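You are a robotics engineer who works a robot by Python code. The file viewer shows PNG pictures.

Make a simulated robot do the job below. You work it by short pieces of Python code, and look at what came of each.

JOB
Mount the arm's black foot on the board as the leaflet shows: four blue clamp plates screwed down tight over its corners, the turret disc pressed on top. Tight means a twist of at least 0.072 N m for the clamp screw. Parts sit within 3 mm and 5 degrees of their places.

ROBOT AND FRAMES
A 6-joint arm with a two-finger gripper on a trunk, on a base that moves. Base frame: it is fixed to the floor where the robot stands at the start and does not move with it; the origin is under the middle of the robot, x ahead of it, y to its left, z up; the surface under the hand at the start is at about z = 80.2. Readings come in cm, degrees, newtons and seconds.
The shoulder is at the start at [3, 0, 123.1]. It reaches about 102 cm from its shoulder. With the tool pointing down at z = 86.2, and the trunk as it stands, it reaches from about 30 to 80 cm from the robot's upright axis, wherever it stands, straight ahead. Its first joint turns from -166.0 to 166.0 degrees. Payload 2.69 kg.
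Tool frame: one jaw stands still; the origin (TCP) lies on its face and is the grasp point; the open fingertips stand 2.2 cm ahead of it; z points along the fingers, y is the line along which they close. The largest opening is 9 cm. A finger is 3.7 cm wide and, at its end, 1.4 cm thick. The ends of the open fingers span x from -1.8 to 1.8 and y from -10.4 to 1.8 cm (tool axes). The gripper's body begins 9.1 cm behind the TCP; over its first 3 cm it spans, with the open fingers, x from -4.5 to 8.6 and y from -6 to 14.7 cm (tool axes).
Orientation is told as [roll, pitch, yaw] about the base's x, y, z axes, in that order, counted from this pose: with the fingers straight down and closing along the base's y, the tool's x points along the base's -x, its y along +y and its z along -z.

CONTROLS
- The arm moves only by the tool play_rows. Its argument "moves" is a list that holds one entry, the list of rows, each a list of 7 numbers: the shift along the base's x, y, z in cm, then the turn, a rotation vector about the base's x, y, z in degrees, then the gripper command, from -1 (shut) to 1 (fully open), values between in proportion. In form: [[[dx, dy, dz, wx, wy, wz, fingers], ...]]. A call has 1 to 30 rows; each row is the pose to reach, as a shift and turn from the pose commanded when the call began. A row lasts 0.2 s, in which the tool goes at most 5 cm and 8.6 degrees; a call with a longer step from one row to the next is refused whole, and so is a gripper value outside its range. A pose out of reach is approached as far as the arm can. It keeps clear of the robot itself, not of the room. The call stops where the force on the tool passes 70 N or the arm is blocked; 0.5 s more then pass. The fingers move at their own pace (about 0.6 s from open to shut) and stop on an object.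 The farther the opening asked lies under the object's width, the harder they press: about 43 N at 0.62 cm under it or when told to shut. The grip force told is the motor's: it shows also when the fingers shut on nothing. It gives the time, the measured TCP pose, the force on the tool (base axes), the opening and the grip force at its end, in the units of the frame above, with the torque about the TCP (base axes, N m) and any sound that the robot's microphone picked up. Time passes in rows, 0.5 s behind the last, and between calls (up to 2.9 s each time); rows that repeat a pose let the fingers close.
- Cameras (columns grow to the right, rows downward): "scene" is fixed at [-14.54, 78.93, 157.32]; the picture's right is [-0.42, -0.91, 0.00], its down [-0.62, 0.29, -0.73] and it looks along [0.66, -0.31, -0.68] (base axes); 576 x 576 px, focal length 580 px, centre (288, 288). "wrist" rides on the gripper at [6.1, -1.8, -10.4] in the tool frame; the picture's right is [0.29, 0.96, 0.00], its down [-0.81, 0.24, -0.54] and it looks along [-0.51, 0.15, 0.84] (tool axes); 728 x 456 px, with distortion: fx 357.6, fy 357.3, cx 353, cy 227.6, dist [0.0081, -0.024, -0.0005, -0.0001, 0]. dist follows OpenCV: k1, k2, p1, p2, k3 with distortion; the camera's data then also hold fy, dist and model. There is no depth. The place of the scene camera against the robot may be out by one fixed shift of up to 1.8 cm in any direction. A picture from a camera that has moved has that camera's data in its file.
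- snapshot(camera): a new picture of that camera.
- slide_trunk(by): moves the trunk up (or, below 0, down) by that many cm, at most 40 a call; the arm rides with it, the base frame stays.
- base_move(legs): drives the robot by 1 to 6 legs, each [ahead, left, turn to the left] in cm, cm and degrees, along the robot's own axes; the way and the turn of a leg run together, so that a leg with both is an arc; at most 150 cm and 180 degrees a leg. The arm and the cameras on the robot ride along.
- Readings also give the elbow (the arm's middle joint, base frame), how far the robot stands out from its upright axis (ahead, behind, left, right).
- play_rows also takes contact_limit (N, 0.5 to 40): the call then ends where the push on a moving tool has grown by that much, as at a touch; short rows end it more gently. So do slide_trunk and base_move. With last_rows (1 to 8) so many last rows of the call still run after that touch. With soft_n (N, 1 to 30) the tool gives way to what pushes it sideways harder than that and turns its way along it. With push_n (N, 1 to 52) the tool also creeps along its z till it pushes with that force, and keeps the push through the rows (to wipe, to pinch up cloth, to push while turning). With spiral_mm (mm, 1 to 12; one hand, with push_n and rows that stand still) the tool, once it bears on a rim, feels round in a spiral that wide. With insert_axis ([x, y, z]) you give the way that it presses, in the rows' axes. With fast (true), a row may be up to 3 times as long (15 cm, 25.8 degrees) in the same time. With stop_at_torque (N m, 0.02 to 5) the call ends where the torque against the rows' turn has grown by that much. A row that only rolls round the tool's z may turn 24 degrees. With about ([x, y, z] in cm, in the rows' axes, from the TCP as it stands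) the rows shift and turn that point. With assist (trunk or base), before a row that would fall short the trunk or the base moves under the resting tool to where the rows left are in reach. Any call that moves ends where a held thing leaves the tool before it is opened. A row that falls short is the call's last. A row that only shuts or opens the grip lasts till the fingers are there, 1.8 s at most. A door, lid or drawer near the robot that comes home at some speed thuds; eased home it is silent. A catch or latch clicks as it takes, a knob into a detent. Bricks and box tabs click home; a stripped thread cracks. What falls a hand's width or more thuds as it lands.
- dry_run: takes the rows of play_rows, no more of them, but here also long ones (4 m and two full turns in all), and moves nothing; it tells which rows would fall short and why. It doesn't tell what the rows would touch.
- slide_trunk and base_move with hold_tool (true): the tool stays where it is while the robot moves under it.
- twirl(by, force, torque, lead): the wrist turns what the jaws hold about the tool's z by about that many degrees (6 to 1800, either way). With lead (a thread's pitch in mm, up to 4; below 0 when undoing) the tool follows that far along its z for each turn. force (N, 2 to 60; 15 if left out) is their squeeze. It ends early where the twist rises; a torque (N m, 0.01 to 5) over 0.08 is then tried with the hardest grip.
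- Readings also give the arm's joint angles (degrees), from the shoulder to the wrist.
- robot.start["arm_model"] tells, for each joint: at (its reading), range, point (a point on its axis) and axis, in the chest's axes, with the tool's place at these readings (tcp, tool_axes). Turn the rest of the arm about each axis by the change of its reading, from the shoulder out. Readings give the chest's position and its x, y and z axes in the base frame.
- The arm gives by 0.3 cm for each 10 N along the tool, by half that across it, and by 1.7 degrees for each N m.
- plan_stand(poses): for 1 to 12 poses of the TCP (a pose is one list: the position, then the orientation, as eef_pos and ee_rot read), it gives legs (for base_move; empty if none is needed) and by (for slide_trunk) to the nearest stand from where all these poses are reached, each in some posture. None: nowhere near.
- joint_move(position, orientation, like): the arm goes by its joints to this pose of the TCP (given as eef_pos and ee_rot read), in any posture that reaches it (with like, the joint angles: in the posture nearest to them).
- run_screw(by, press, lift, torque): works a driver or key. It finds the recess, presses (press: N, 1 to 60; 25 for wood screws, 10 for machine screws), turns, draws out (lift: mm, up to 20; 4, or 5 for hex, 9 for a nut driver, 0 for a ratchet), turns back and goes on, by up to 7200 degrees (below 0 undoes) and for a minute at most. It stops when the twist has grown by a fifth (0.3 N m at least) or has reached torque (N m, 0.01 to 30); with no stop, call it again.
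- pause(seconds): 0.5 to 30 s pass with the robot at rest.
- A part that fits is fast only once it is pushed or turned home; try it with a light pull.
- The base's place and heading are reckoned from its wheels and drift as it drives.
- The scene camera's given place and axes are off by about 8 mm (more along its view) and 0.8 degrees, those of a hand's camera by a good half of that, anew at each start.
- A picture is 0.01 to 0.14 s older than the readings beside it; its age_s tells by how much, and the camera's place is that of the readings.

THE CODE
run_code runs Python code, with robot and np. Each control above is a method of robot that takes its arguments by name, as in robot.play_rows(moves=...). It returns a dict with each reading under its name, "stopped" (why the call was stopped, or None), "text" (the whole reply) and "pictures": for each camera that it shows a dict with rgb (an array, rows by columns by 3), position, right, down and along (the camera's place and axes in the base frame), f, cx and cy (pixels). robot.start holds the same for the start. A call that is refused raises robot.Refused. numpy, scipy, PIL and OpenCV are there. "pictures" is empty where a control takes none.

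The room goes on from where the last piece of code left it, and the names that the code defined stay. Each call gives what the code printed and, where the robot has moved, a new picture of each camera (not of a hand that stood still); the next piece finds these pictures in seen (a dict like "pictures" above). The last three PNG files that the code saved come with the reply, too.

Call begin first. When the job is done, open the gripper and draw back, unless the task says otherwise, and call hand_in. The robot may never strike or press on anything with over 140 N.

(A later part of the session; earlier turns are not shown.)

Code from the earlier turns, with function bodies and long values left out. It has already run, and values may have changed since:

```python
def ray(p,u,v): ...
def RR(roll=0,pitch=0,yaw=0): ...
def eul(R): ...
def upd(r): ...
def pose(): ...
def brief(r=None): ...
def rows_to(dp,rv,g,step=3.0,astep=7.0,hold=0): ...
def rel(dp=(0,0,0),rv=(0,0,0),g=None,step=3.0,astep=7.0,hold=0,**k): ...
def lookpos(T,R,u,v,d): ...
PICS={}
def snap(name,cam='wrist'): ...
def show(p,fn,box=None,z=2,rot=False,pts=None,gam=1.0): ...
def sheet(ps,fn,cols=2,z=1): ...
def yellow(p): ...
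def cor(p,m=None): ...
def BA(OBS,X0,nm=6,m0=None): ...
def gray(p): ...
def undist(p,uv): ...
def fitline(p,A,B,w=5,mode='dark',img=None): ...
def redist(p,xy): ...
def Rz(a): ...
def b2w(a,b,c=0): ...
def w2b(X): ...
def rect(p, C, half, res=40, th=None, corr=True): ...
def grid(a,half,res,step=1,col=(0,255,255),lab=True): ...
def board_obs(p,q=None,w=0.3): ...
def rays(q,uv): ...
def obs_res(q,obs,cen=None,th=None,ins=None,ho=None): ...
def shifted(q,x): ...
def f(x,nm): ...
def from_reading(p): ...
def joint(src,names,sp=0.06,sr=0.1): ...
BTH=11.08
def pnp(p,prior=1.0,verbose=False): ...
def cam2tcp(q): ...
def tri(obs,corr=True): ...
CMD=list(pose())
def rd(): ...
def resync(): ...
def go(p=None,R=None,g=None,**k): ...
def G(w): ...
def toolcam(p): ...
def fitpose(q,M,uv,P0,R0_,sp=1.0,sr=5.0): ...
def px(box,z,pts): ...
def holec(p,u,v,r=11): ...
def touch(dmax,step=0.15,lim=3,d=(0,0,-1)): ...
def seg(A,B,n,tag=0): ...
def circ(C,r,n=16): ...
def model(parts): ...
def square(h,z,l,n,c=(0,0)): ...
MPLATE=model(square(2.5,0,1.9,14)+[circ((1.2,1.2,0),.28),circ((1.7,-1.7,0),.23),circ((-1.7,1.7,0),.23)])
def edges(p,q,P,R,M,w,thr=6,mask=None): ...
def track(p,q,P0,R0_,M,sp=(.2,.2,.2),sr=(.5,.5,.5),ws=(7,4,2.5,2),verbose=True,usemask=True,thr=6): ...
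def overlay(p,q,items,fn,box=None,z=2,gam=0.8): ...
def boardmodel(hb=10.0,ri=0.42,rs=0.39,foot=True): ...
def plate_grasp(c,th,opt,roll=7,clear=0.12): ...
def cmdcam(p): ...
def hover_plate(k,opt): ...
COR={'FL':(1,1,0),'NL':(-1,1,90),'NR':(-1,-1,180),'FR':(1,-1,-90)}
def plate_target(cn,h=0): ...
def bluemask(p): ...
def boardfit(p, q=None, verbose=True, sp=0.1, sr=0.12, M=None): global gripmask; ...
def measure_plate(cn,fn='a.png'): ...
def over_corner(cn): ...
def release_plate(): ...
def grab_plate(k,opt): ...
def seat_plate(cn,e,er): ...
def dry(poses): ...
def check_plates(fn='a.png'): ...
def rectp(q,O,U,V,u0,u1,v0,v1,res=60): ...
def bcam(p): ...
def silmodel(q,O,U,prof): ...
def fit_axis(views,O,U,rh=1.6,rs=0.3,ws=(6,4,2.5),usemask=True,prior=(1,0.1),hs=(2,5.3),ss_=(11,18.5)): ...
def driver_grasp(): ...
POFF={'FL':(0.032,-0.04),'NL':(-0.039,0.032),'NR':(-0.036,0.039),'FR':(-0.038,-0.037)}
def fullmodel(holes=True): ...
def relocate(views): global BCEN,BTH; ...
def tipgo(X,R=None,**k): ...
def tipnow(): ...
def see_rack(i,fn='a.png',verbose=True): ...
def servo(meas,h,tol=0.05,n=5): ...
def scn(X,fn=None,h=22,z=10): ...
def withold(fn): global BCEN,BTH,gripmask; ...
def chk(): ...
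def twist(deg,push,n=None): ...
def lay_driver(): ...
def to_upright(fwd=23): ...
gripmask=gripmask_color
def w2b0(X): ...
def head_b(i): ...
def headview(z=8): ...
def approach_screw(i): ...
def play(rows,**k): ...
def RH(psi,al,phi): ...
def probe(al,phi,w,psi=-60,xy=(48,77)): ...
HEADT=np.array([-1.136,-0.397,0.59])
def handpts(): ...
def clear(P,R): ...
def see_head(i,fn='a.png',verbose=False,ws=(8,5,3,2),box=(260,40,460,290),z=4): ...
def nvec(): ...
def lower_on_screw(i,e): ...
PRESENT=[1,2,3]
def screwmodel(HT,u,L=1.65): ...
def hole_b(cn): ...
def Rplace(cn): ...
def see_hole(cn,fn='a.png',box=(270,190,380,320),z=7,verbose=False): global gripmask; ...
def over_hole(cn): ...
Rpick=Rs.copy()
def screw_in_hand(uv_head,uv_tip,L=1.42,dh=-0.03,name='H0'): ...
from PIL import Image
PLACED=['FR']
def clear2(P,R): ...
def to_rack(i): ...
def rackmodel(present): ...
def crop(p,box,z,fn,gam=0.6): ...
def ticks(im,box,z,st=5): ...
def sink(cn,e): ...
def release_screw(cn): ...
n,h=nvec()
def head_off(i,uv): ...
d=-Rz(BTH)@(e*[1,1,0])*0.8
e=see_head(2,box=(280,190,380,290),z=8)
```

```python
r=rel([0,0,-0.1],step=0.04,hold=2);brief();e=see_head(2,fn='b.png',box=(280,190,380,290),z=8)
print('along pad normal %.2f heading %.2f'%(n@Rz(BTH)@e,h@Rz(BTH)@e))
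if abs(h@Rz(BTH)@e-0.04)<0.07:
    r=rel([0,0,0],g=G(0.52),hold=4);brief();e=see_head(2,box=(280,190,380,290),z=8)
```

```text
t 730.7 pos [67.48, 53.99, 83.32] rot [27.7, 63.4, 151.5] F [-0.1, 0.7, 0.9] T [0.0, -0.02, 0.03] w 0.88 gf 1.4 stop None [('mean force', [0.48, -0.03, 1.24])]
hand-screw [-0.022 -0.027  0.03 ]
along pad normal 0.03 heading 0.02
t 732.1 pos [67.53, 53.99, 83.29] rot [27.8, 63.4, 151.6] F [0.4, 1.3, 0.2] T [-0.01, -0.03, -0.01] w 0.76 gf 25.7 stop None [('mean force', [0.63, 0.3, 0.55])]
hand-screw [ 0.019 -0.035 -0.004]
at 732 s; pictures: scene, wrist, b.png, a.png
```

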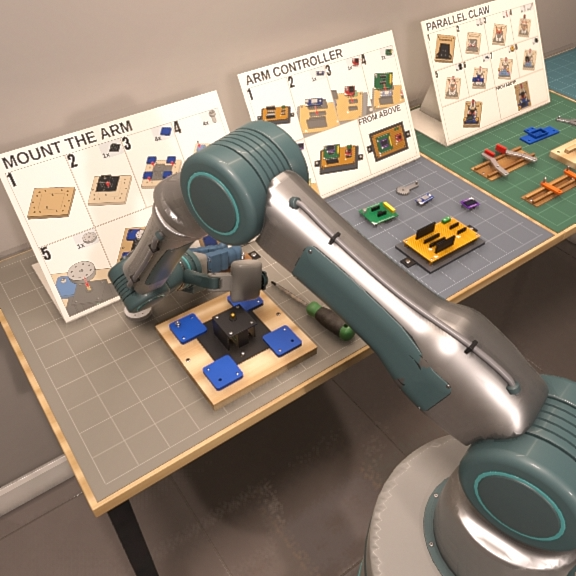

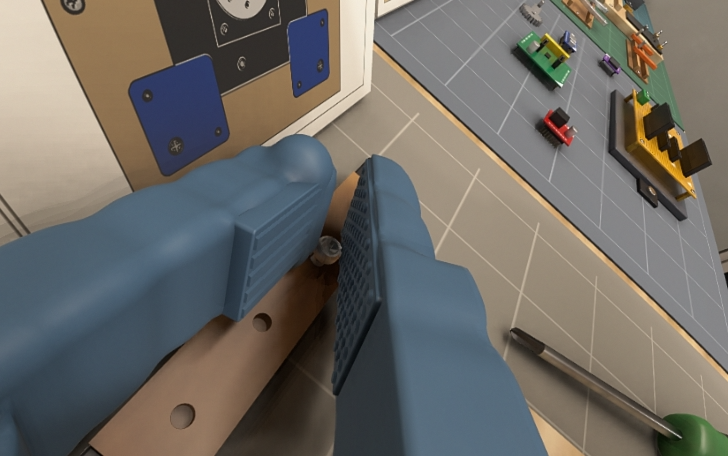

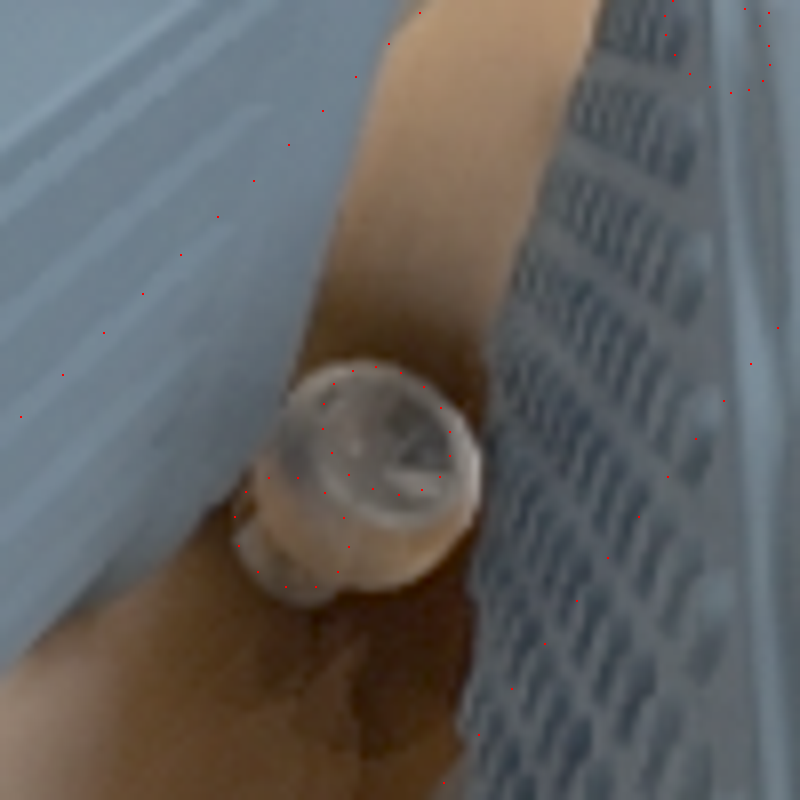

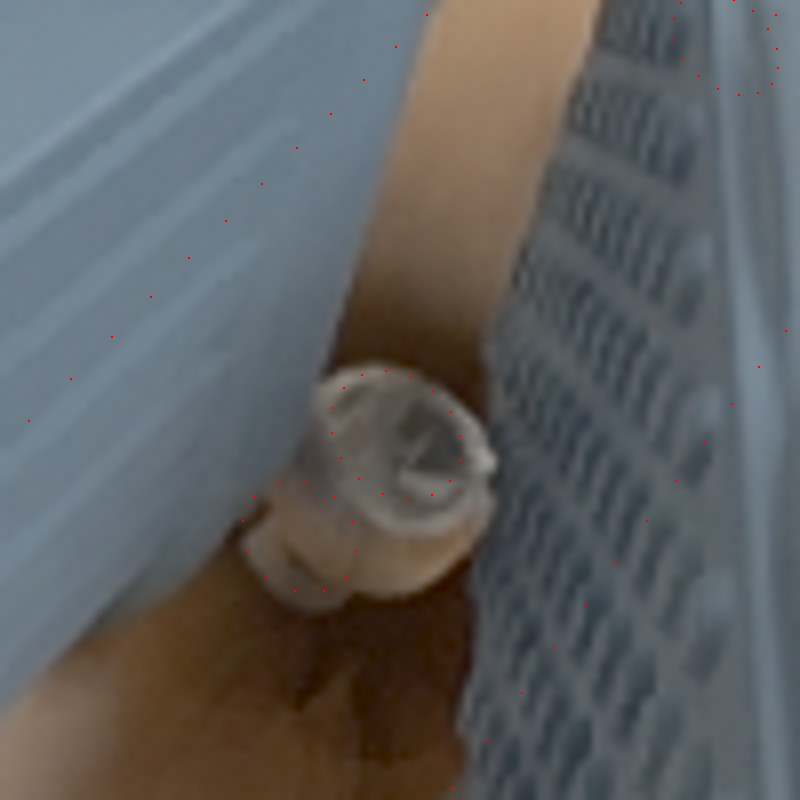

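```python
def lift_screw(i):
    r=rel([0,0,0.35],step=0.07,hold=1);brief()
    r=rel([0,0,0.55],step=0.1,hold=1);brief();e=see_head(i,fn='b.png',box=(280,190,380,290),z=8)
    r=rel([0,0,1.5],step=0.3);r=rel([0,0,8],step=1.2,hold=2);brief()
    PRESENT.remove(i);old=PICS['H0'];p=snap('H0')
    bx=(300,225,350,275)
    A=ticks(crop(old,bx,14,None),bx,14);B_=ticks(crop(p,bx,14,None),bx,14)
    W=Image.new('RGB',(1400,700));W.paste(A,(0,0));W.paste(B_,(700,0));W.save('a.png')
lift_screw(2)
```

```text
t 733.4 pos [67.53, 54.13, 83.72] rot [27.9, 63.4, 151.6] F [0.9, 0.0, 0.2] T [-0.02, -0.01, -0.02] w 0.76 gf 26.3 stop None []
t 734.9 pos [67.32, 54.15, 84.22] rot [27.9, 63.4, 151.6] F [-0.5, -0.2, -0.4] T [0.02, -0.02, 0.01] w 0.76 gf 26.2 stop None []
hand-screw [-0.008  0.033  0.893]
t 738.2 pos [67.47, 54.16, 93.77] rot [27.8, 63.4, 151.6] F [0.1, 0.0, 0.0] T [0.02, -0.02, -0.03] w 0.76 gf 25.8 stop None [('mean force', [-0.26, 0.35, 1.05])]
at 738 s; pictures: scene, wrist, b.png, a.png
```

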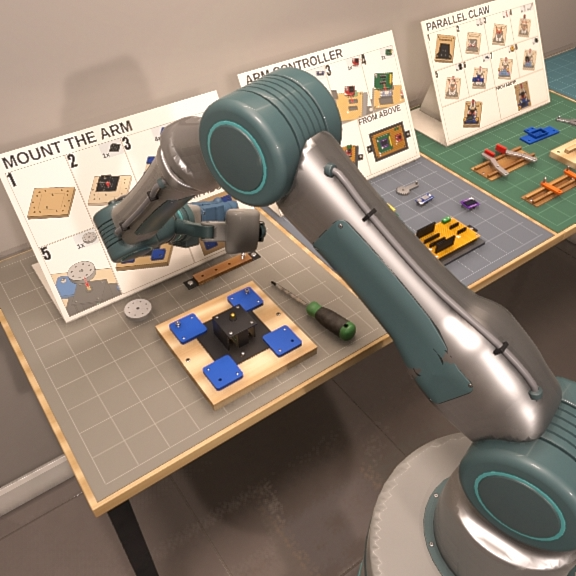

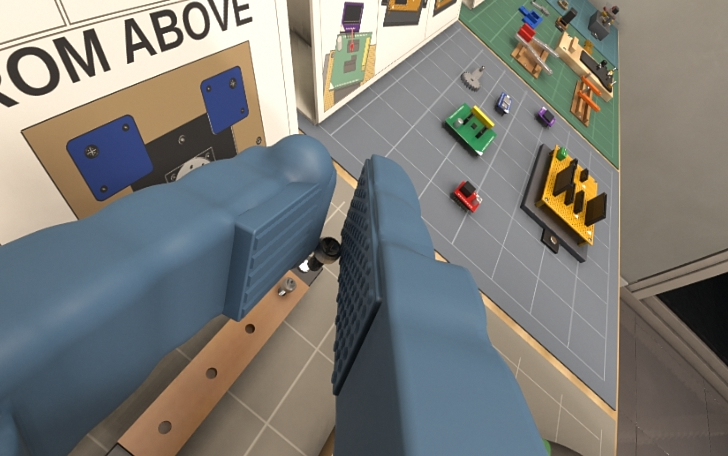

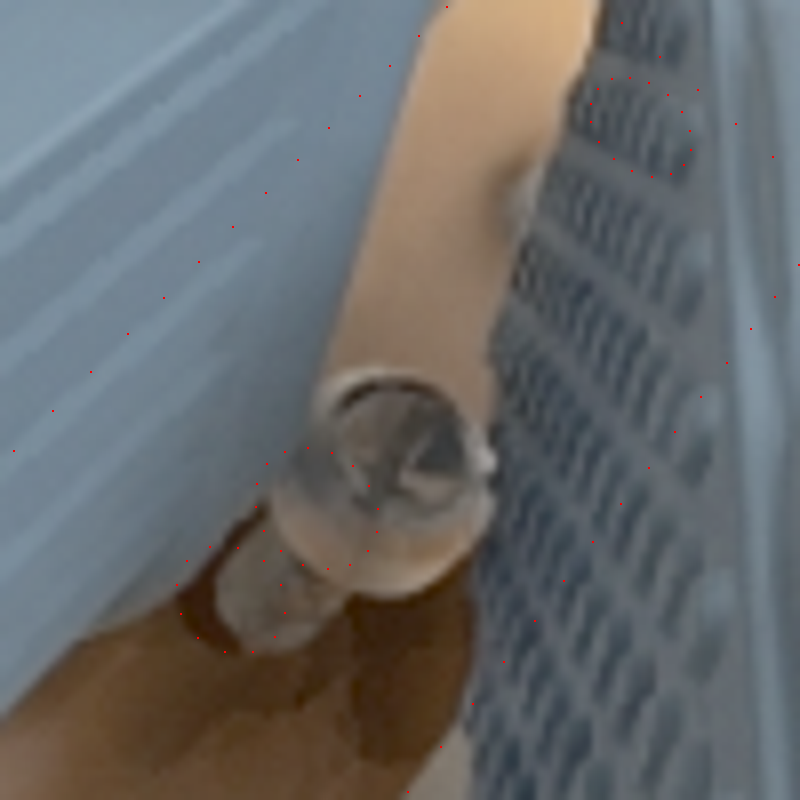

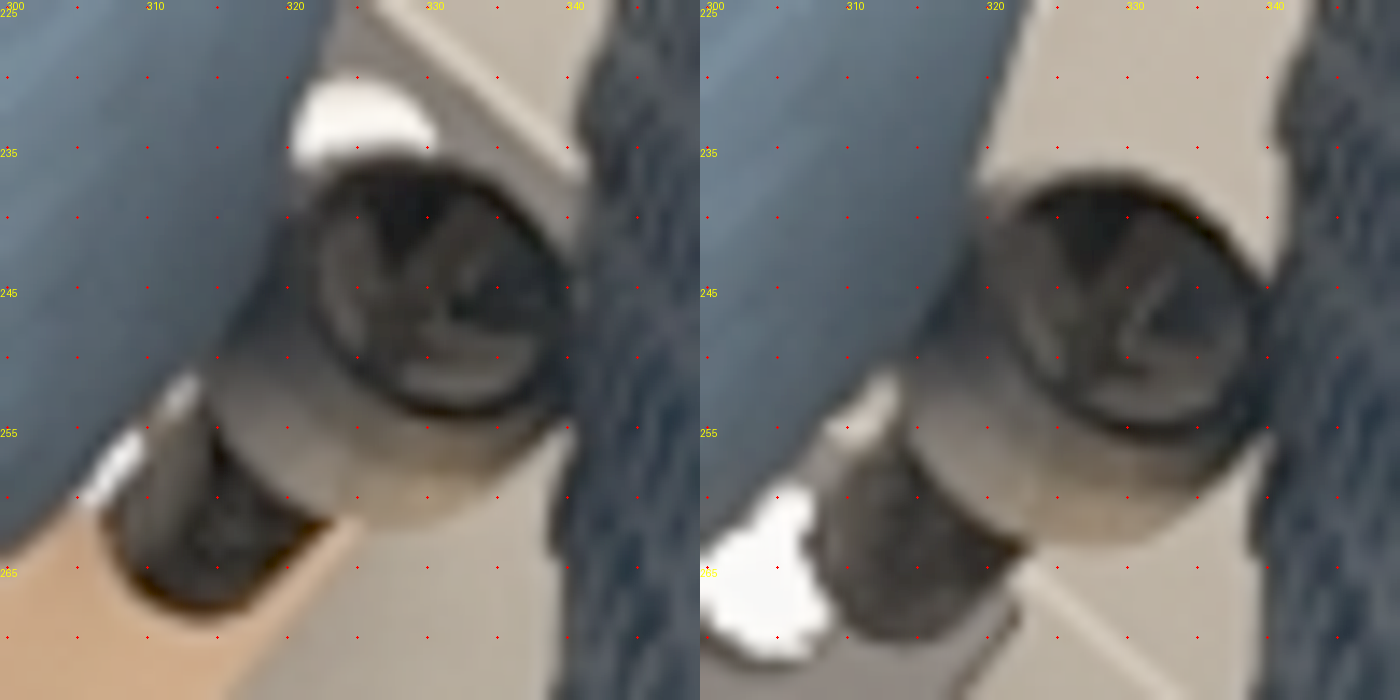

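```python
HT,TP,AXS=screw_in_hand((330.0,246.7),(313.9,264.2),dh=-0.05)
PLACED+=['NL','NR']
for cn in('NR','NL'):
    R=Rplace(cn);P=b2w(*hole_b(cn))-R@TP;print(cn,clear2(P-[0,0,0.5],R))
    dry([(np.r_[P[:2],94],R),(P,R)])
PLACED=PLACED[:2]
```

```text
head [-1.234 -0.341  0.526] tip [-2.52  -0.634  1.051] axis in pick frame [1.75  0.073]
NR leaflet 25.0 tower 1.7 board+plates 0.5 disc 21.8 driver 7.7 mat 3.0 FR 12.2 FL 14.2 NL 2.4 NR 3.8
every row is in reach
NL leaflet 23.7 tower 7.3 board+plates 1.0 disc 18.1 driver 22.3 mat 3.0 FR 19.6 FL 10.9 NL 3.7 NR 15.6
every row is in reach
at 738 s; pictures: scene, wrist
```

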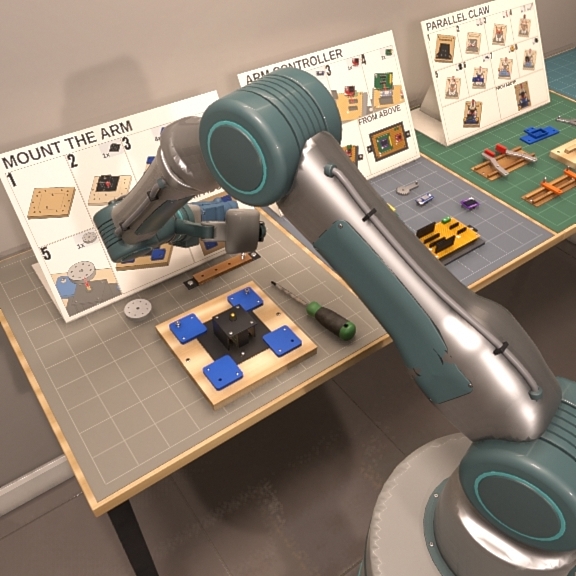

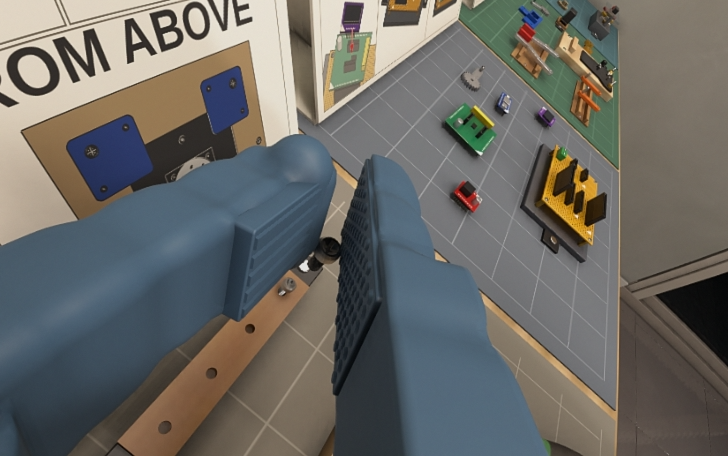

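```python
over_hole('NR');see_hole.im.save('b.png')
e=servo(lambda:see_hole('NR'),0.3,tol=0.04,n=6)
```

```text
leaflet 25.0 tower 1.7 board+plates 0.5 disc 21.8 driver 7.7 mat 3.0
t 746.2 pos [42.87, 51.84, 86.48] rot [28.6, 64.6, 171.9] F [-0.8, 0.5, -0.6] T [-0.01, 0.02, 0.0] w 0.76 gf 25.5 stop None []
[-30.5, 41.1, 0.0, 140.5, -100.3, 68.3, -10.9]
track n 33 med 0.28 d [-0.01   0.001 -0.036 -0.001  0.     0.083] sig [0.007 0.019 0.044 0.149 0.15  0.203]
tip-hole [-0.046  0.066  1.049] n 33
tip-hole [-0.044  0.055  1.037] n 34
tip-hole [-0.048 -0.116  0.261] n 26
tip-hole [ 0.02  -0.031  0.301] n 23
at 748 s; pictures: scene, wrist, b.png, a.png
```

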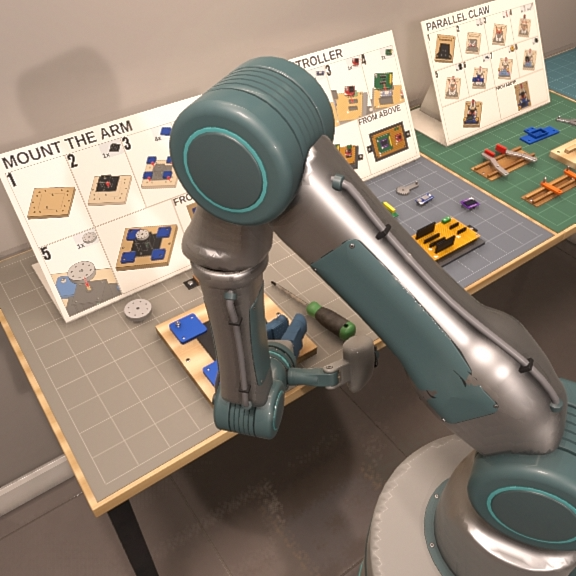

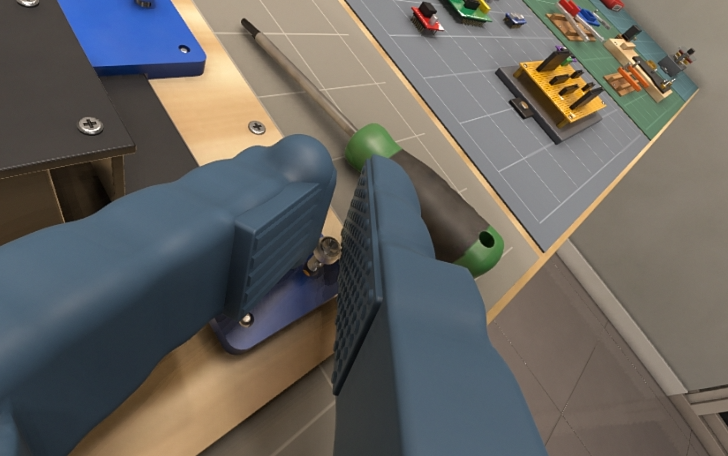

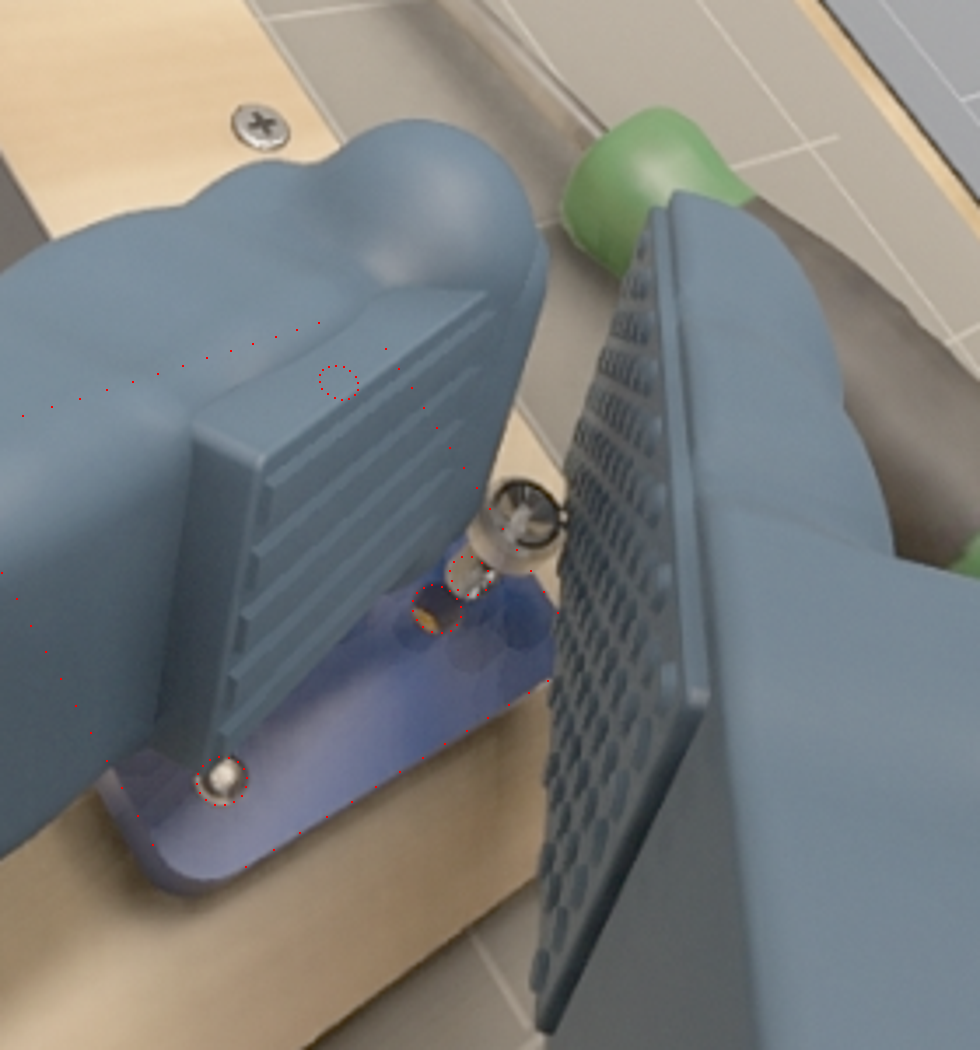

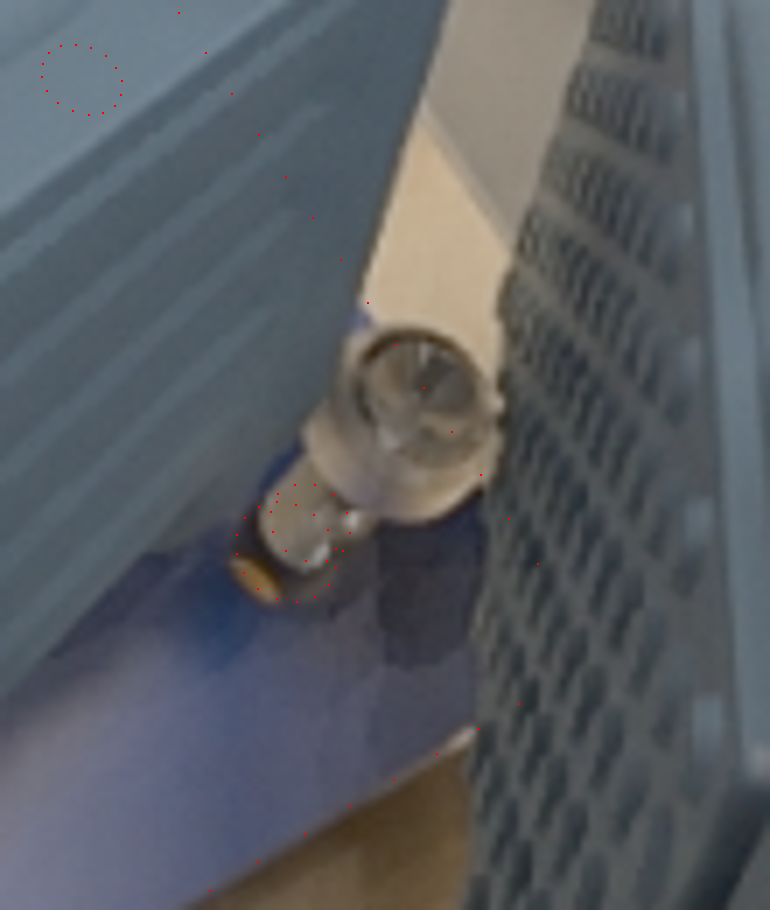

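```python
e,r=sink('NR',e)
```

```text
t 749.2 pos [43.05, 51.78, 85.62] rot [28.6, 64.6, 171.8] F [-0.1, -0.3, -0.1] T [-0.02, 0.02, 0.0] w 0.76 gf 25.3 stop None [('mean force', [-0.5, 0.26, -0.16])]
tip-hole [ 0.034 -0.124  0.08 ] n 19
t 751.0 pos [42.9, 51.8, 85.34] rot [28.6, 64.6, 171.8] F [0.3, 0.1, -0.3] T [-0.02, -0.01, 0.01] w 0.76 gf 25.0 stop None [('mean force', [-0.02, -0.16, -0.1])]
tip-hole [-0.029  0.02  -0.167] n 21
STOP stopped in row 9: the force on the tool changed by as much as was asked; the commanded pose now lies on the row's line, as far along as the tool got
t 753.4 pos [42.93, 51.84, 85.01] rot [28.6, 64.6, 171.8] F [-0.8, 0.5, 0.9] T [-0.03, -0.02, 0.03] w 0.76 gf 25.3 stop stopped in row 9: the force on the tool changed by as much as was asked; the commanded pose now lies on the row's line, as far along as the tool got []
tip-hole [ 0.056  0.128 -0.417] n 25
at 753 s; pictures: scene, wrist, a.png
```

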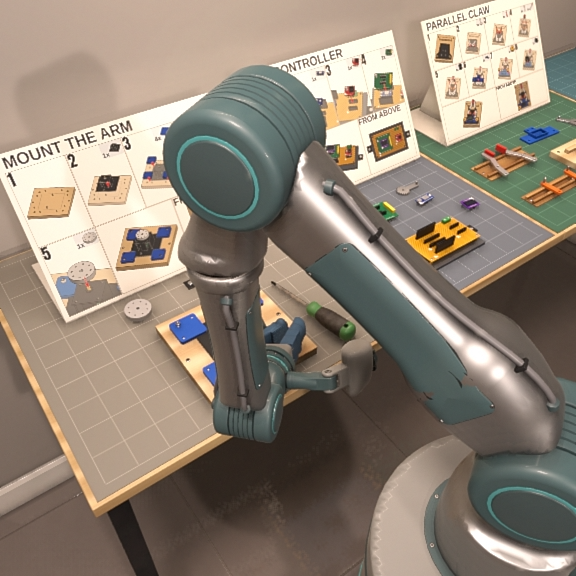

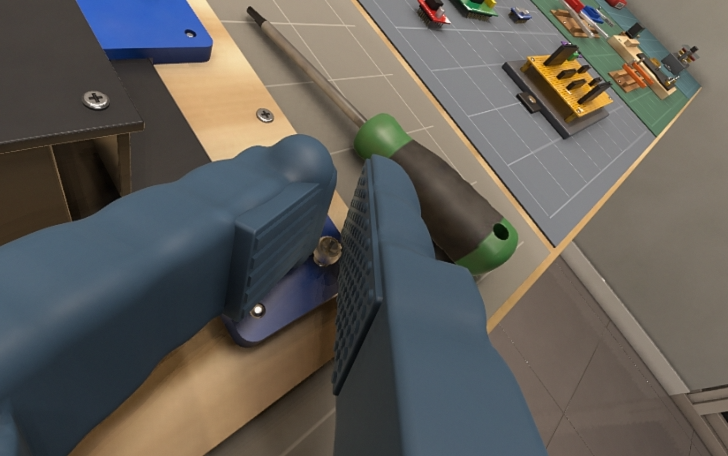

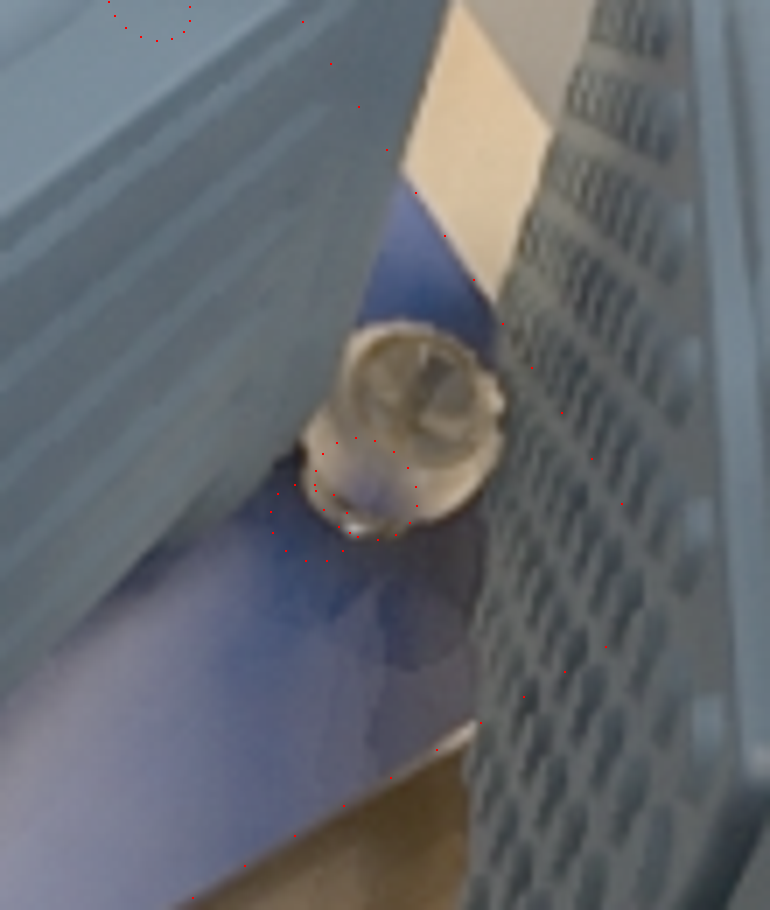

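```python
release_screw('NR')
```

```text
t 754.5 pos [42.93, 51.76, 85.21] rot [28.6, 64.6, 171.8] F [-1.3, -1.8, 4.5] T [-0.01, -0.05, 0.0] w 1.3 gf 0.1 stop None [('mean force', [-1.23, -2.15, 4.69])]
t 756.9 pos [43.08, 51.93, 86.86] rot [28.6, 64.6, 172.0] F [0.0, 0.4, -0.4] T [0.0, 0.03, -0.01] w 1.37 gf 0.1 stop None []
t 758.4 pos [43.06, 52.07, 94.04] rot [28.7, 64.5, 172.0] F [0.8, -0.2, 0.8] T [-0.03, 0.02, 0.01] w 1.37 gf 0.2 stop None []
at 758 s; pictures: scene, wrist, a.png
```

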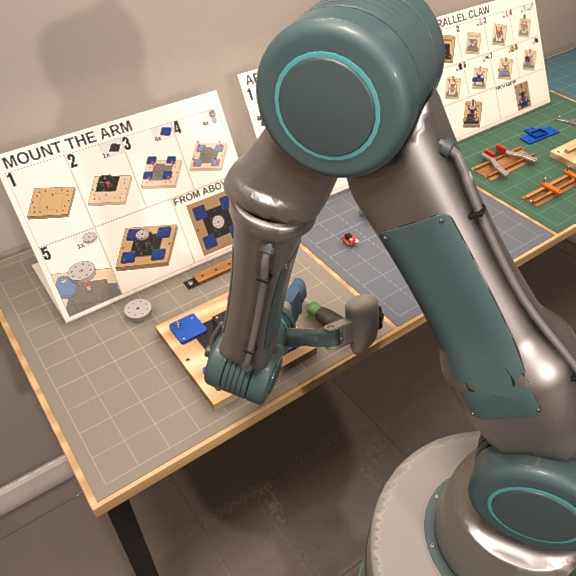

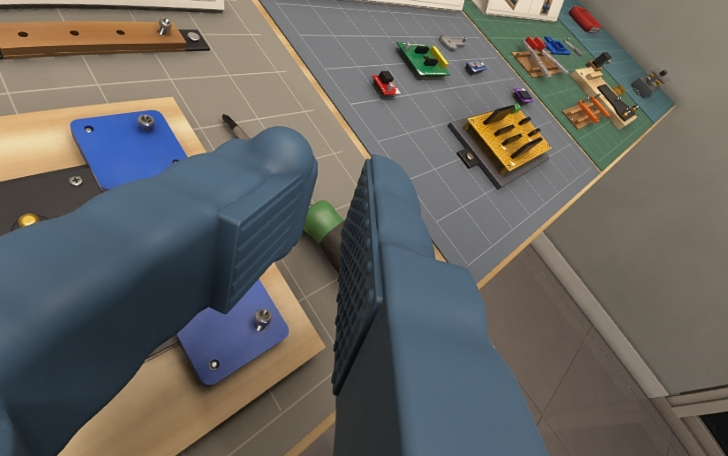

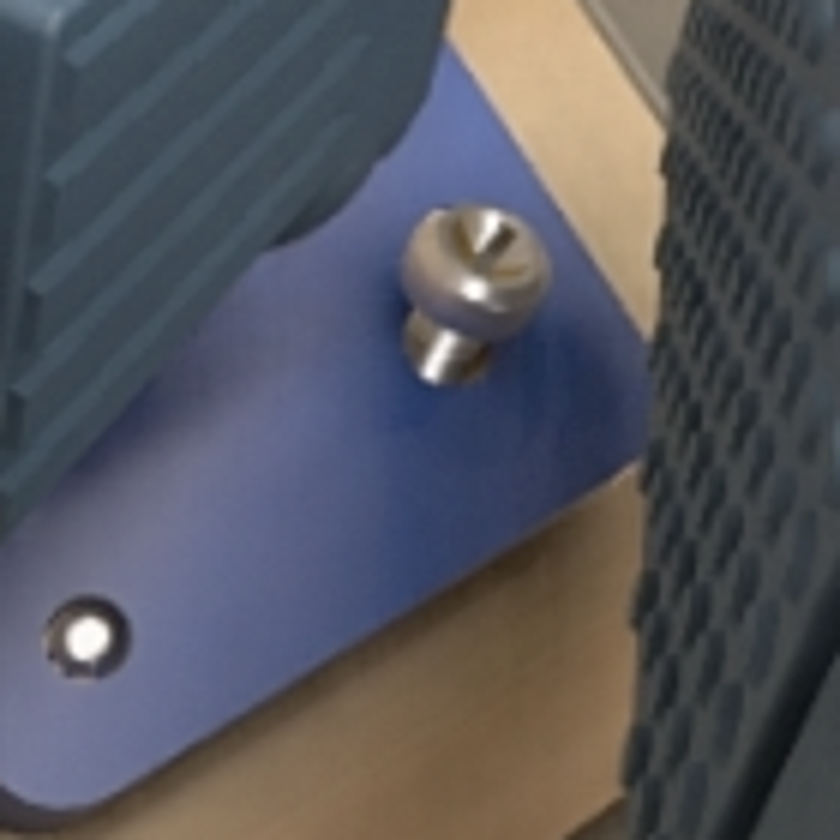

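```python
def plate_pose(cn,p,extra=()):
    global gripmask
    q=cmdcam(p);a,b,t=COR[cn];C=b2w(5.8*a+POFF[cn][0],5.8*b+POFF[cn][1],0.81)
    gm=gripmask;m=gm(p);yy,xx=np.mgrid[:456,:728]
    for (u,v,r_) in extra:m|=np.hypot(xx-u,yy-v)<r_
    gripmask=lambda p:m
    try:Pp,Rp=track(p,q,C,Rz(BTH+t),MPLATE,sp=(.2,.2,.1),sr=(.15,.15,.4),ws=(9,5,3,2),verbose=True)
    finally:gripmask=gm
    return q,Pp,Rp
p2=snap('o2')
q1,Pp1,Rp1=plate_pose('NR',PICS['o1'],[(308,268,22)]);q2,Pp2,Rp2=plate_pose('NR',p2,[(262,320,16)])
overlay(p2,q2,[(Pp2,Rp2,MPLATE)],'a.png',(200,280,300,390),8,gam=0.7)
overlay(PICS['o1'],q1,[(Pp1,Rp1,MPLATE)],'b.png',(230,230,350,350),7,gam=0.7)
print(PICS['o1'].keys())
```

```text
track n 26 med 0.25 d [-0.095  0.349  0.005 -0.002  0.005 -0.153] sig [0.009 0.025 0.095 0.15  0.15  0.268]
track n 48 med 0.13 d [-0.09  -0.002  0.034 -0.006 -0.01   0.315] sig [0.006 0.014 0.044 0.148 0.149 0.204]
dict_keys(['position', 'right', 'down', 'along', 'f', 'cx', 'cy', 'fy', 'dist', 'model', 'age_s', 'rgb', 'tcp', '_s'])
at 758 s; pictures: a.png, b.png
```

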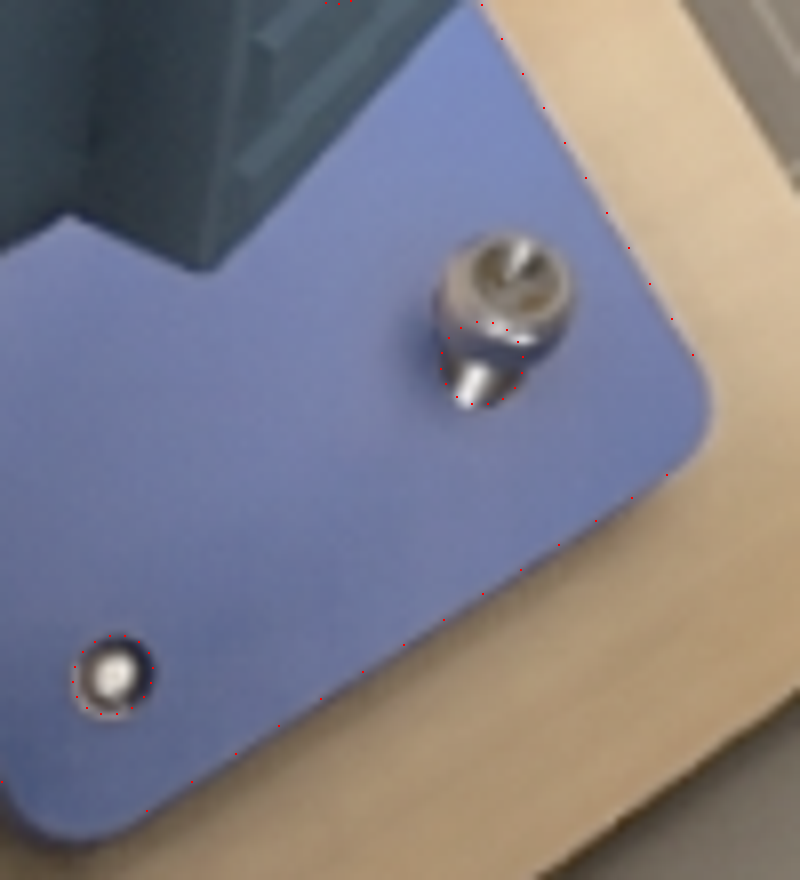

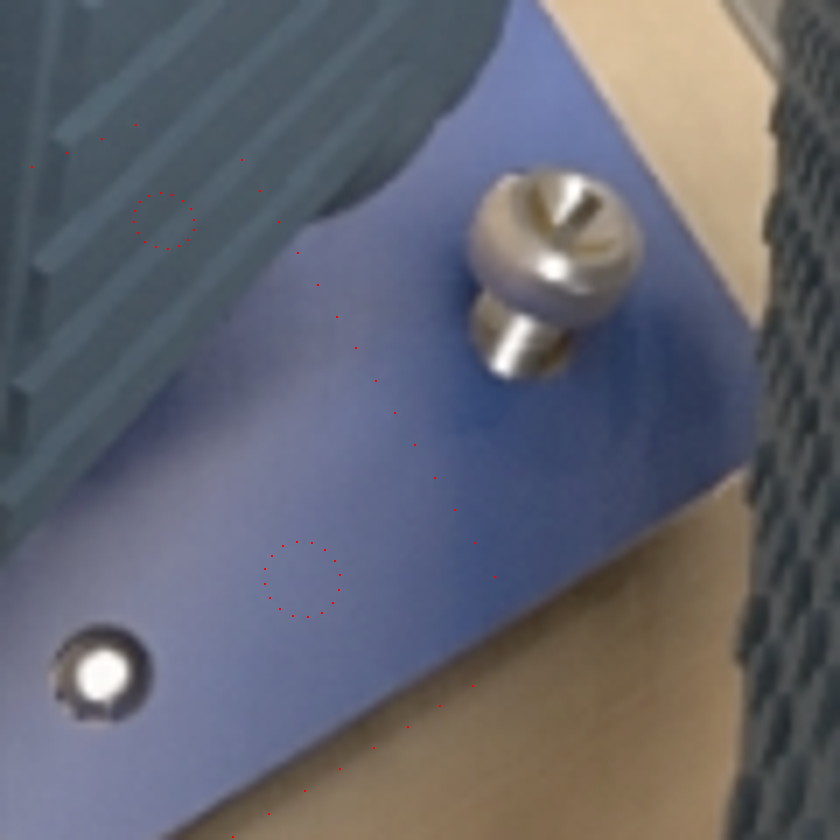

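```python
sv=CMD[0].copy();CMD[0]=sv-[0,0,7]
try:q1,Pp1,Rp1=plate_pose('NR',PICS['o1'],[(308,268,22)])
finally:CMD[0]=sv
overlay(PICS['o1'],q1,[(Pp1,Rp1,MPLATE)],'b.png',(230,230,350,350),7,gam=0.7)
def rays_rel(q,Pp,Rp,uv):
    o,d=ray(q,*uv);H=Pp+Rp@np.array([1.2,1.2,0]);return Rz(BTH).T@(o-H),Rz(BTH).T@d/np.linalg.norm(d)
def inter(rs):
    A=sum(np.eye(3)-np.outer(d,d) for o,d in rs);b=sum((np.eye(3)-np.outer(d,d))@o for o,d in rs);X=np.linalg.solve(A,b)
    return X,[np.linalg.norm(np.cross(X-o,d)) for o,d in rs]
rs=[rays_rel(q1,Pp1,Rp1,(230+565/7-.5,230+213/7-.5)),rays_rel(q2,Pp2,Rp2,(200+511/8-.5,280+277/8-.5))]
print(inter(rs))
for o,d in rs:
    for z in(0.8,0.9,1.0):print(z,o+d*(z-o[2])/d[2])
```

```text
track n 24 med 0.25 d [-0.147 -0.083 -0.033 -0.002  0.002 -0.101] sig [0.008 0.024 0.099 0.15  0.15  0.247]
(array([-0.388,  1.776,  5.909]), [np.float64(0.05022887737169523), np.float64(0.05022887737169479)])
0.8 [ 0.626 -1.355  0.8  ]
0.9 [ 0.605 -1.294  0.9  ]
1.0 [ 0.584 -1.233  1.   ]
0.8 [ 0.314 -0.162  0.8  ]
0.9 [ 0.301 -0.124  0.9  ]
1.0 [ 0.289 -0.086  1.   ]
at 758 s; pictures: b.png
```

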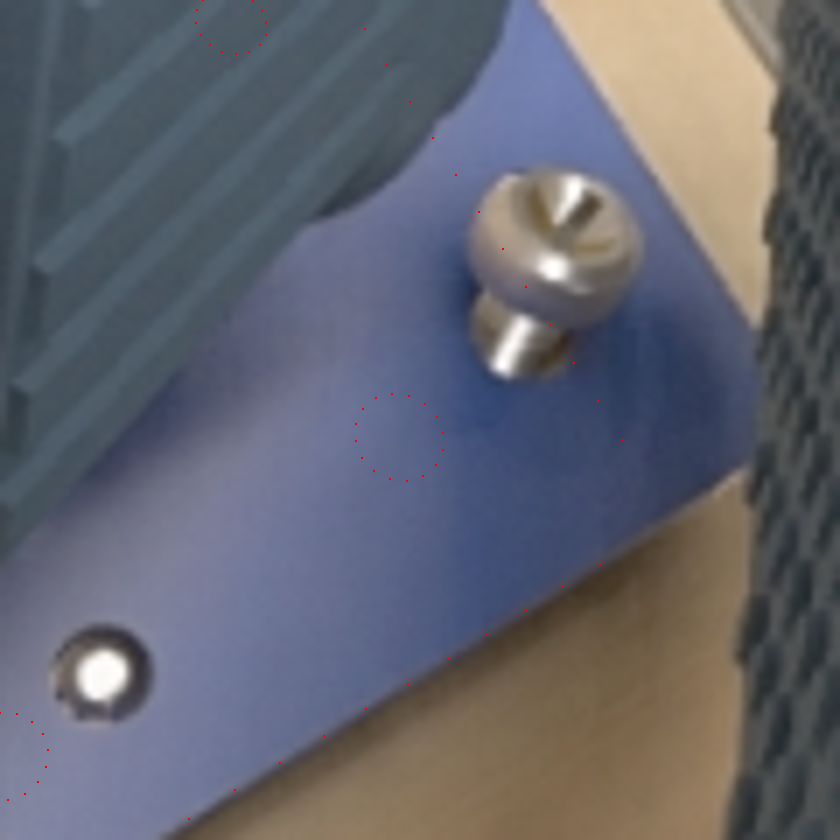

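```python
_cc=cmdcam;cmdcam=cor
try:q1,Pp1,Rp1=plate_pose('NR',PICS['o1'],[(308,268,22)])
finally:cmdcam=_cc
overlay(PICS['o1'],q1,[(Pp1,Rp1,MPLATE)],'b.png',(230,230,350,350),7,gam=0.7)
rs=[rays_rel(q1,Pp1,Rp1,(230+565/7-.5,230+213/7-.5)),rays_rel(q2,Pp2,Rp2,(200+511/8-.5,280+277/8-.5))]
print(inter(rs))
for o,d in rs:
    for z in(0.8,0.9,1.0):print(z,o+d*(z-o[2])/d[2])
```

```text
track n 40 med 0.14 d [-0.012  0.142  0.053 -0.024 -0.011  0.148] sig [0.006 0.015 0.032 0.146 0.148 0.198]
(array([ 0.328, -0.162,  0.789]), [np.float64(0.012846950256719575), np.float64(0.012846950256719909)])
0.8 [ 0.337 -0.151  0.8  ]
0.9 [ 0.316 -0.09   0.9  ]
1.0 [ 0.295 -0.029  1.   ]
0.8 [ 0.314 -0.162  0.8  ]
0.9 [ 0.301 -0.124  0.9  ]
1.0 [ 0.289 -0.086  1.   ]
at 758 s; pictures: b.png
```

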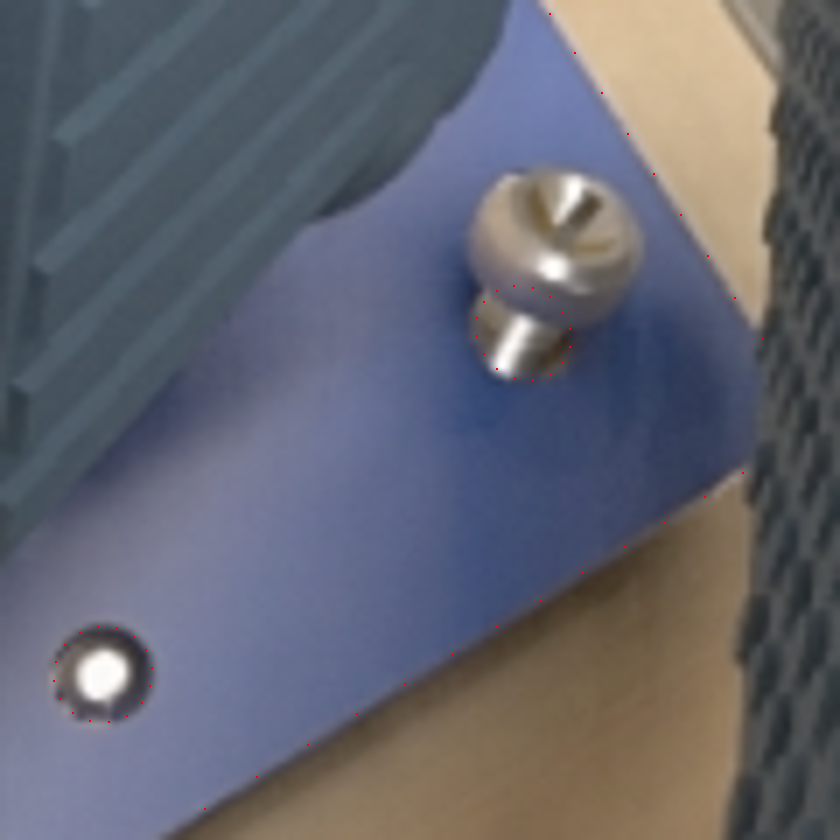

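```python
u_=Rpick.T@np.array([0,0,1.]);HT=np.array(HEADT,float);TP=HT-1.42*u_;AXS=u_
R=Rplace('NR');B=Rz(BTH)
lean=np.array([0.32,-0.15,0.0])
P=b2w(*hole_b('NR'))-R@TP+B@lean
n_=np.array([-0.707,-0.707,0])
r=go(P+[0,0,1.2],R,step=1.0,hold=2);brief()
e=see_hole('NR',box=(200,200,380,380),z=5,verbose=True)
```

```text
t 760.5 pos [43.24, 51.55, 86.7] rot [27.5, 63.4, 171.3] F [-0.4, 0.2, -0.3] T [-0.01, -0.02, -0.04] w 1.37 gf 0.1 stop None [('mean force', [-0.35, 0.43, -0.72])]
track n 53 med 0.20 d [-0.052  0.009  0.026 -0.029 -0.001  0.197] sig [0.005 0.012 0.033 0.147 0.149 0.156]
tip-hole [ 0.278 -0.189  1.184] n 53
at 761 s; pictures: scene, wrist, a.png
```

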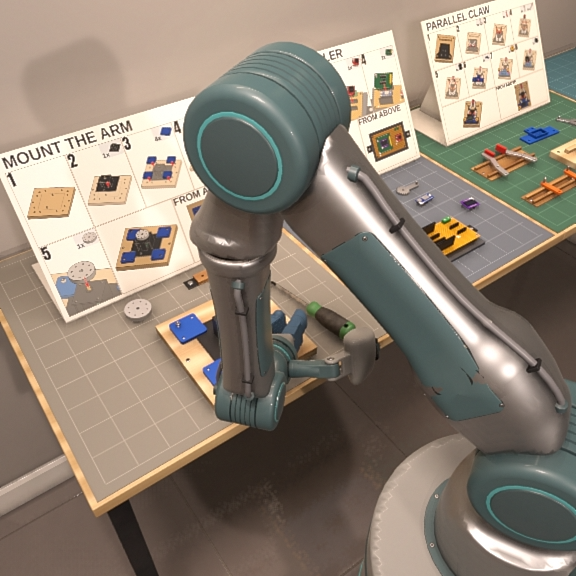

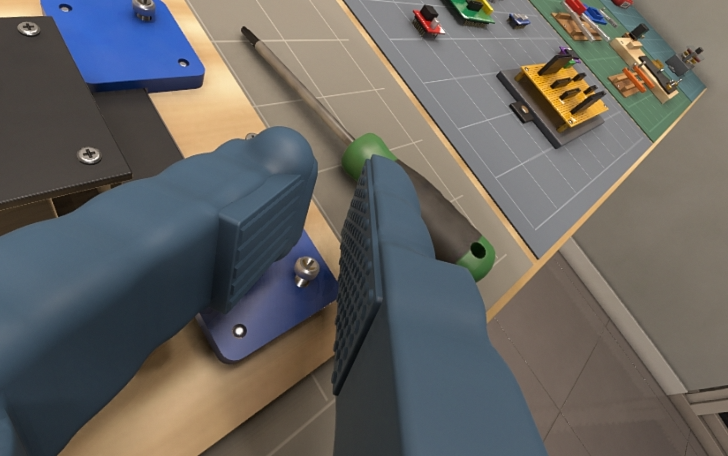

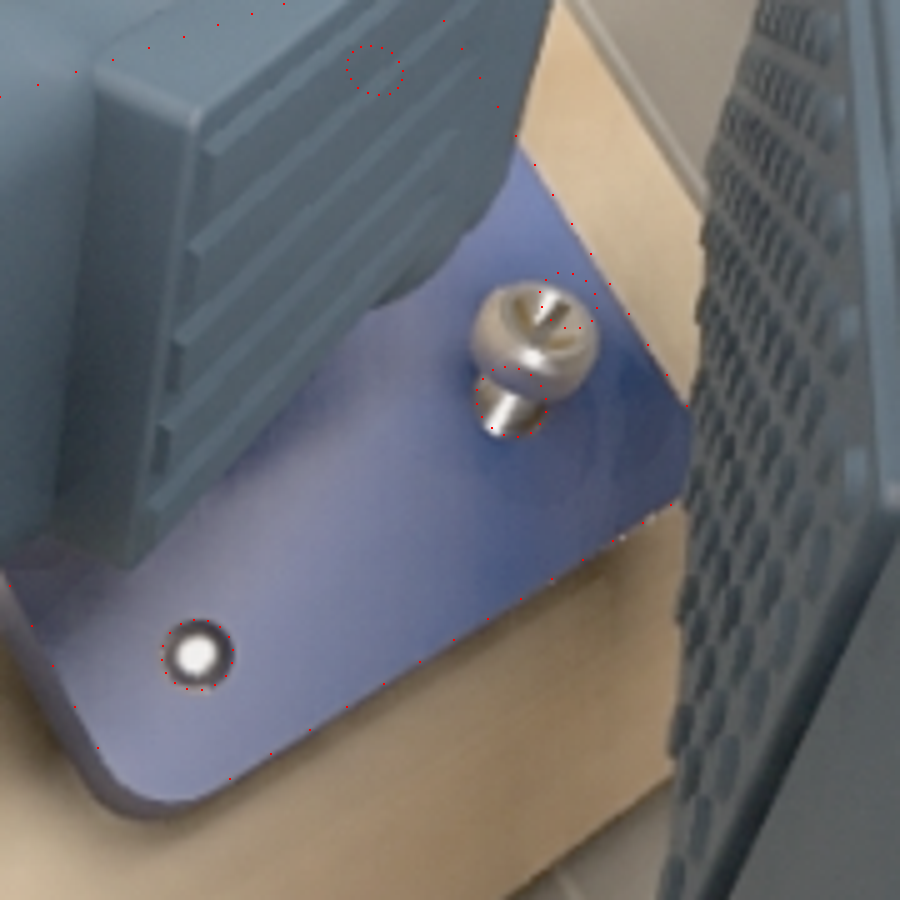

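```python
n,h=nvec();tg=lean+B.T@(0.1*n+0.05*h)
r=rel(B@(tg-e*[1,1,0])+[0,0,-e[2]+0.15],step=0.2,contact_limit=2,hold=2);brief();e=see_hole('NR',fn='b.png')
r=rel(0.7*B@((tg-e)*[1,1,0])+[0,0,-e[2]-0.3],step=0.07,contact_limit=2,hold=2);brief();e=see_hole('NR');print(tg)
```

```text
t 762.3 pos [43.25, 51.6, 85.63] rot [27.5, 63.4, 171.3] F [-0.7, 0.5, 0.0] T [0.0, -0.01, 0.0] w 1.37 gf 0.1 stop None [('mean force', [-0.05, 0.14, -0.25])]
tip-hole [ 0.26  -0.195  0.107] n 45
STOP stopped in row 8: the force on the tool changed by as much as was asked; the commanded pose now lies on the row's line, as far along as the tool got
t 764.3 pos [43.27, 51.44, 85.19] rot [27.4, 63.4, 171.2] F [0.4, -0.9, 1.4] T [0.04, -0.06, -0.01] w 1.32 gf 0.0 stop stopped in row 8: the force on the tool changed by as much as was asked; the commanded pose now lies on the row's line, as far along as the tool got [('mean force', [-0.02, 0.32, 1.98])]
tip-hole [ 0.295 -0.296 -0.238] n 43
[ 0.275 -0.252  0.   ]
at 764 s; pictures: scene, wrist, b.png, a.png
```

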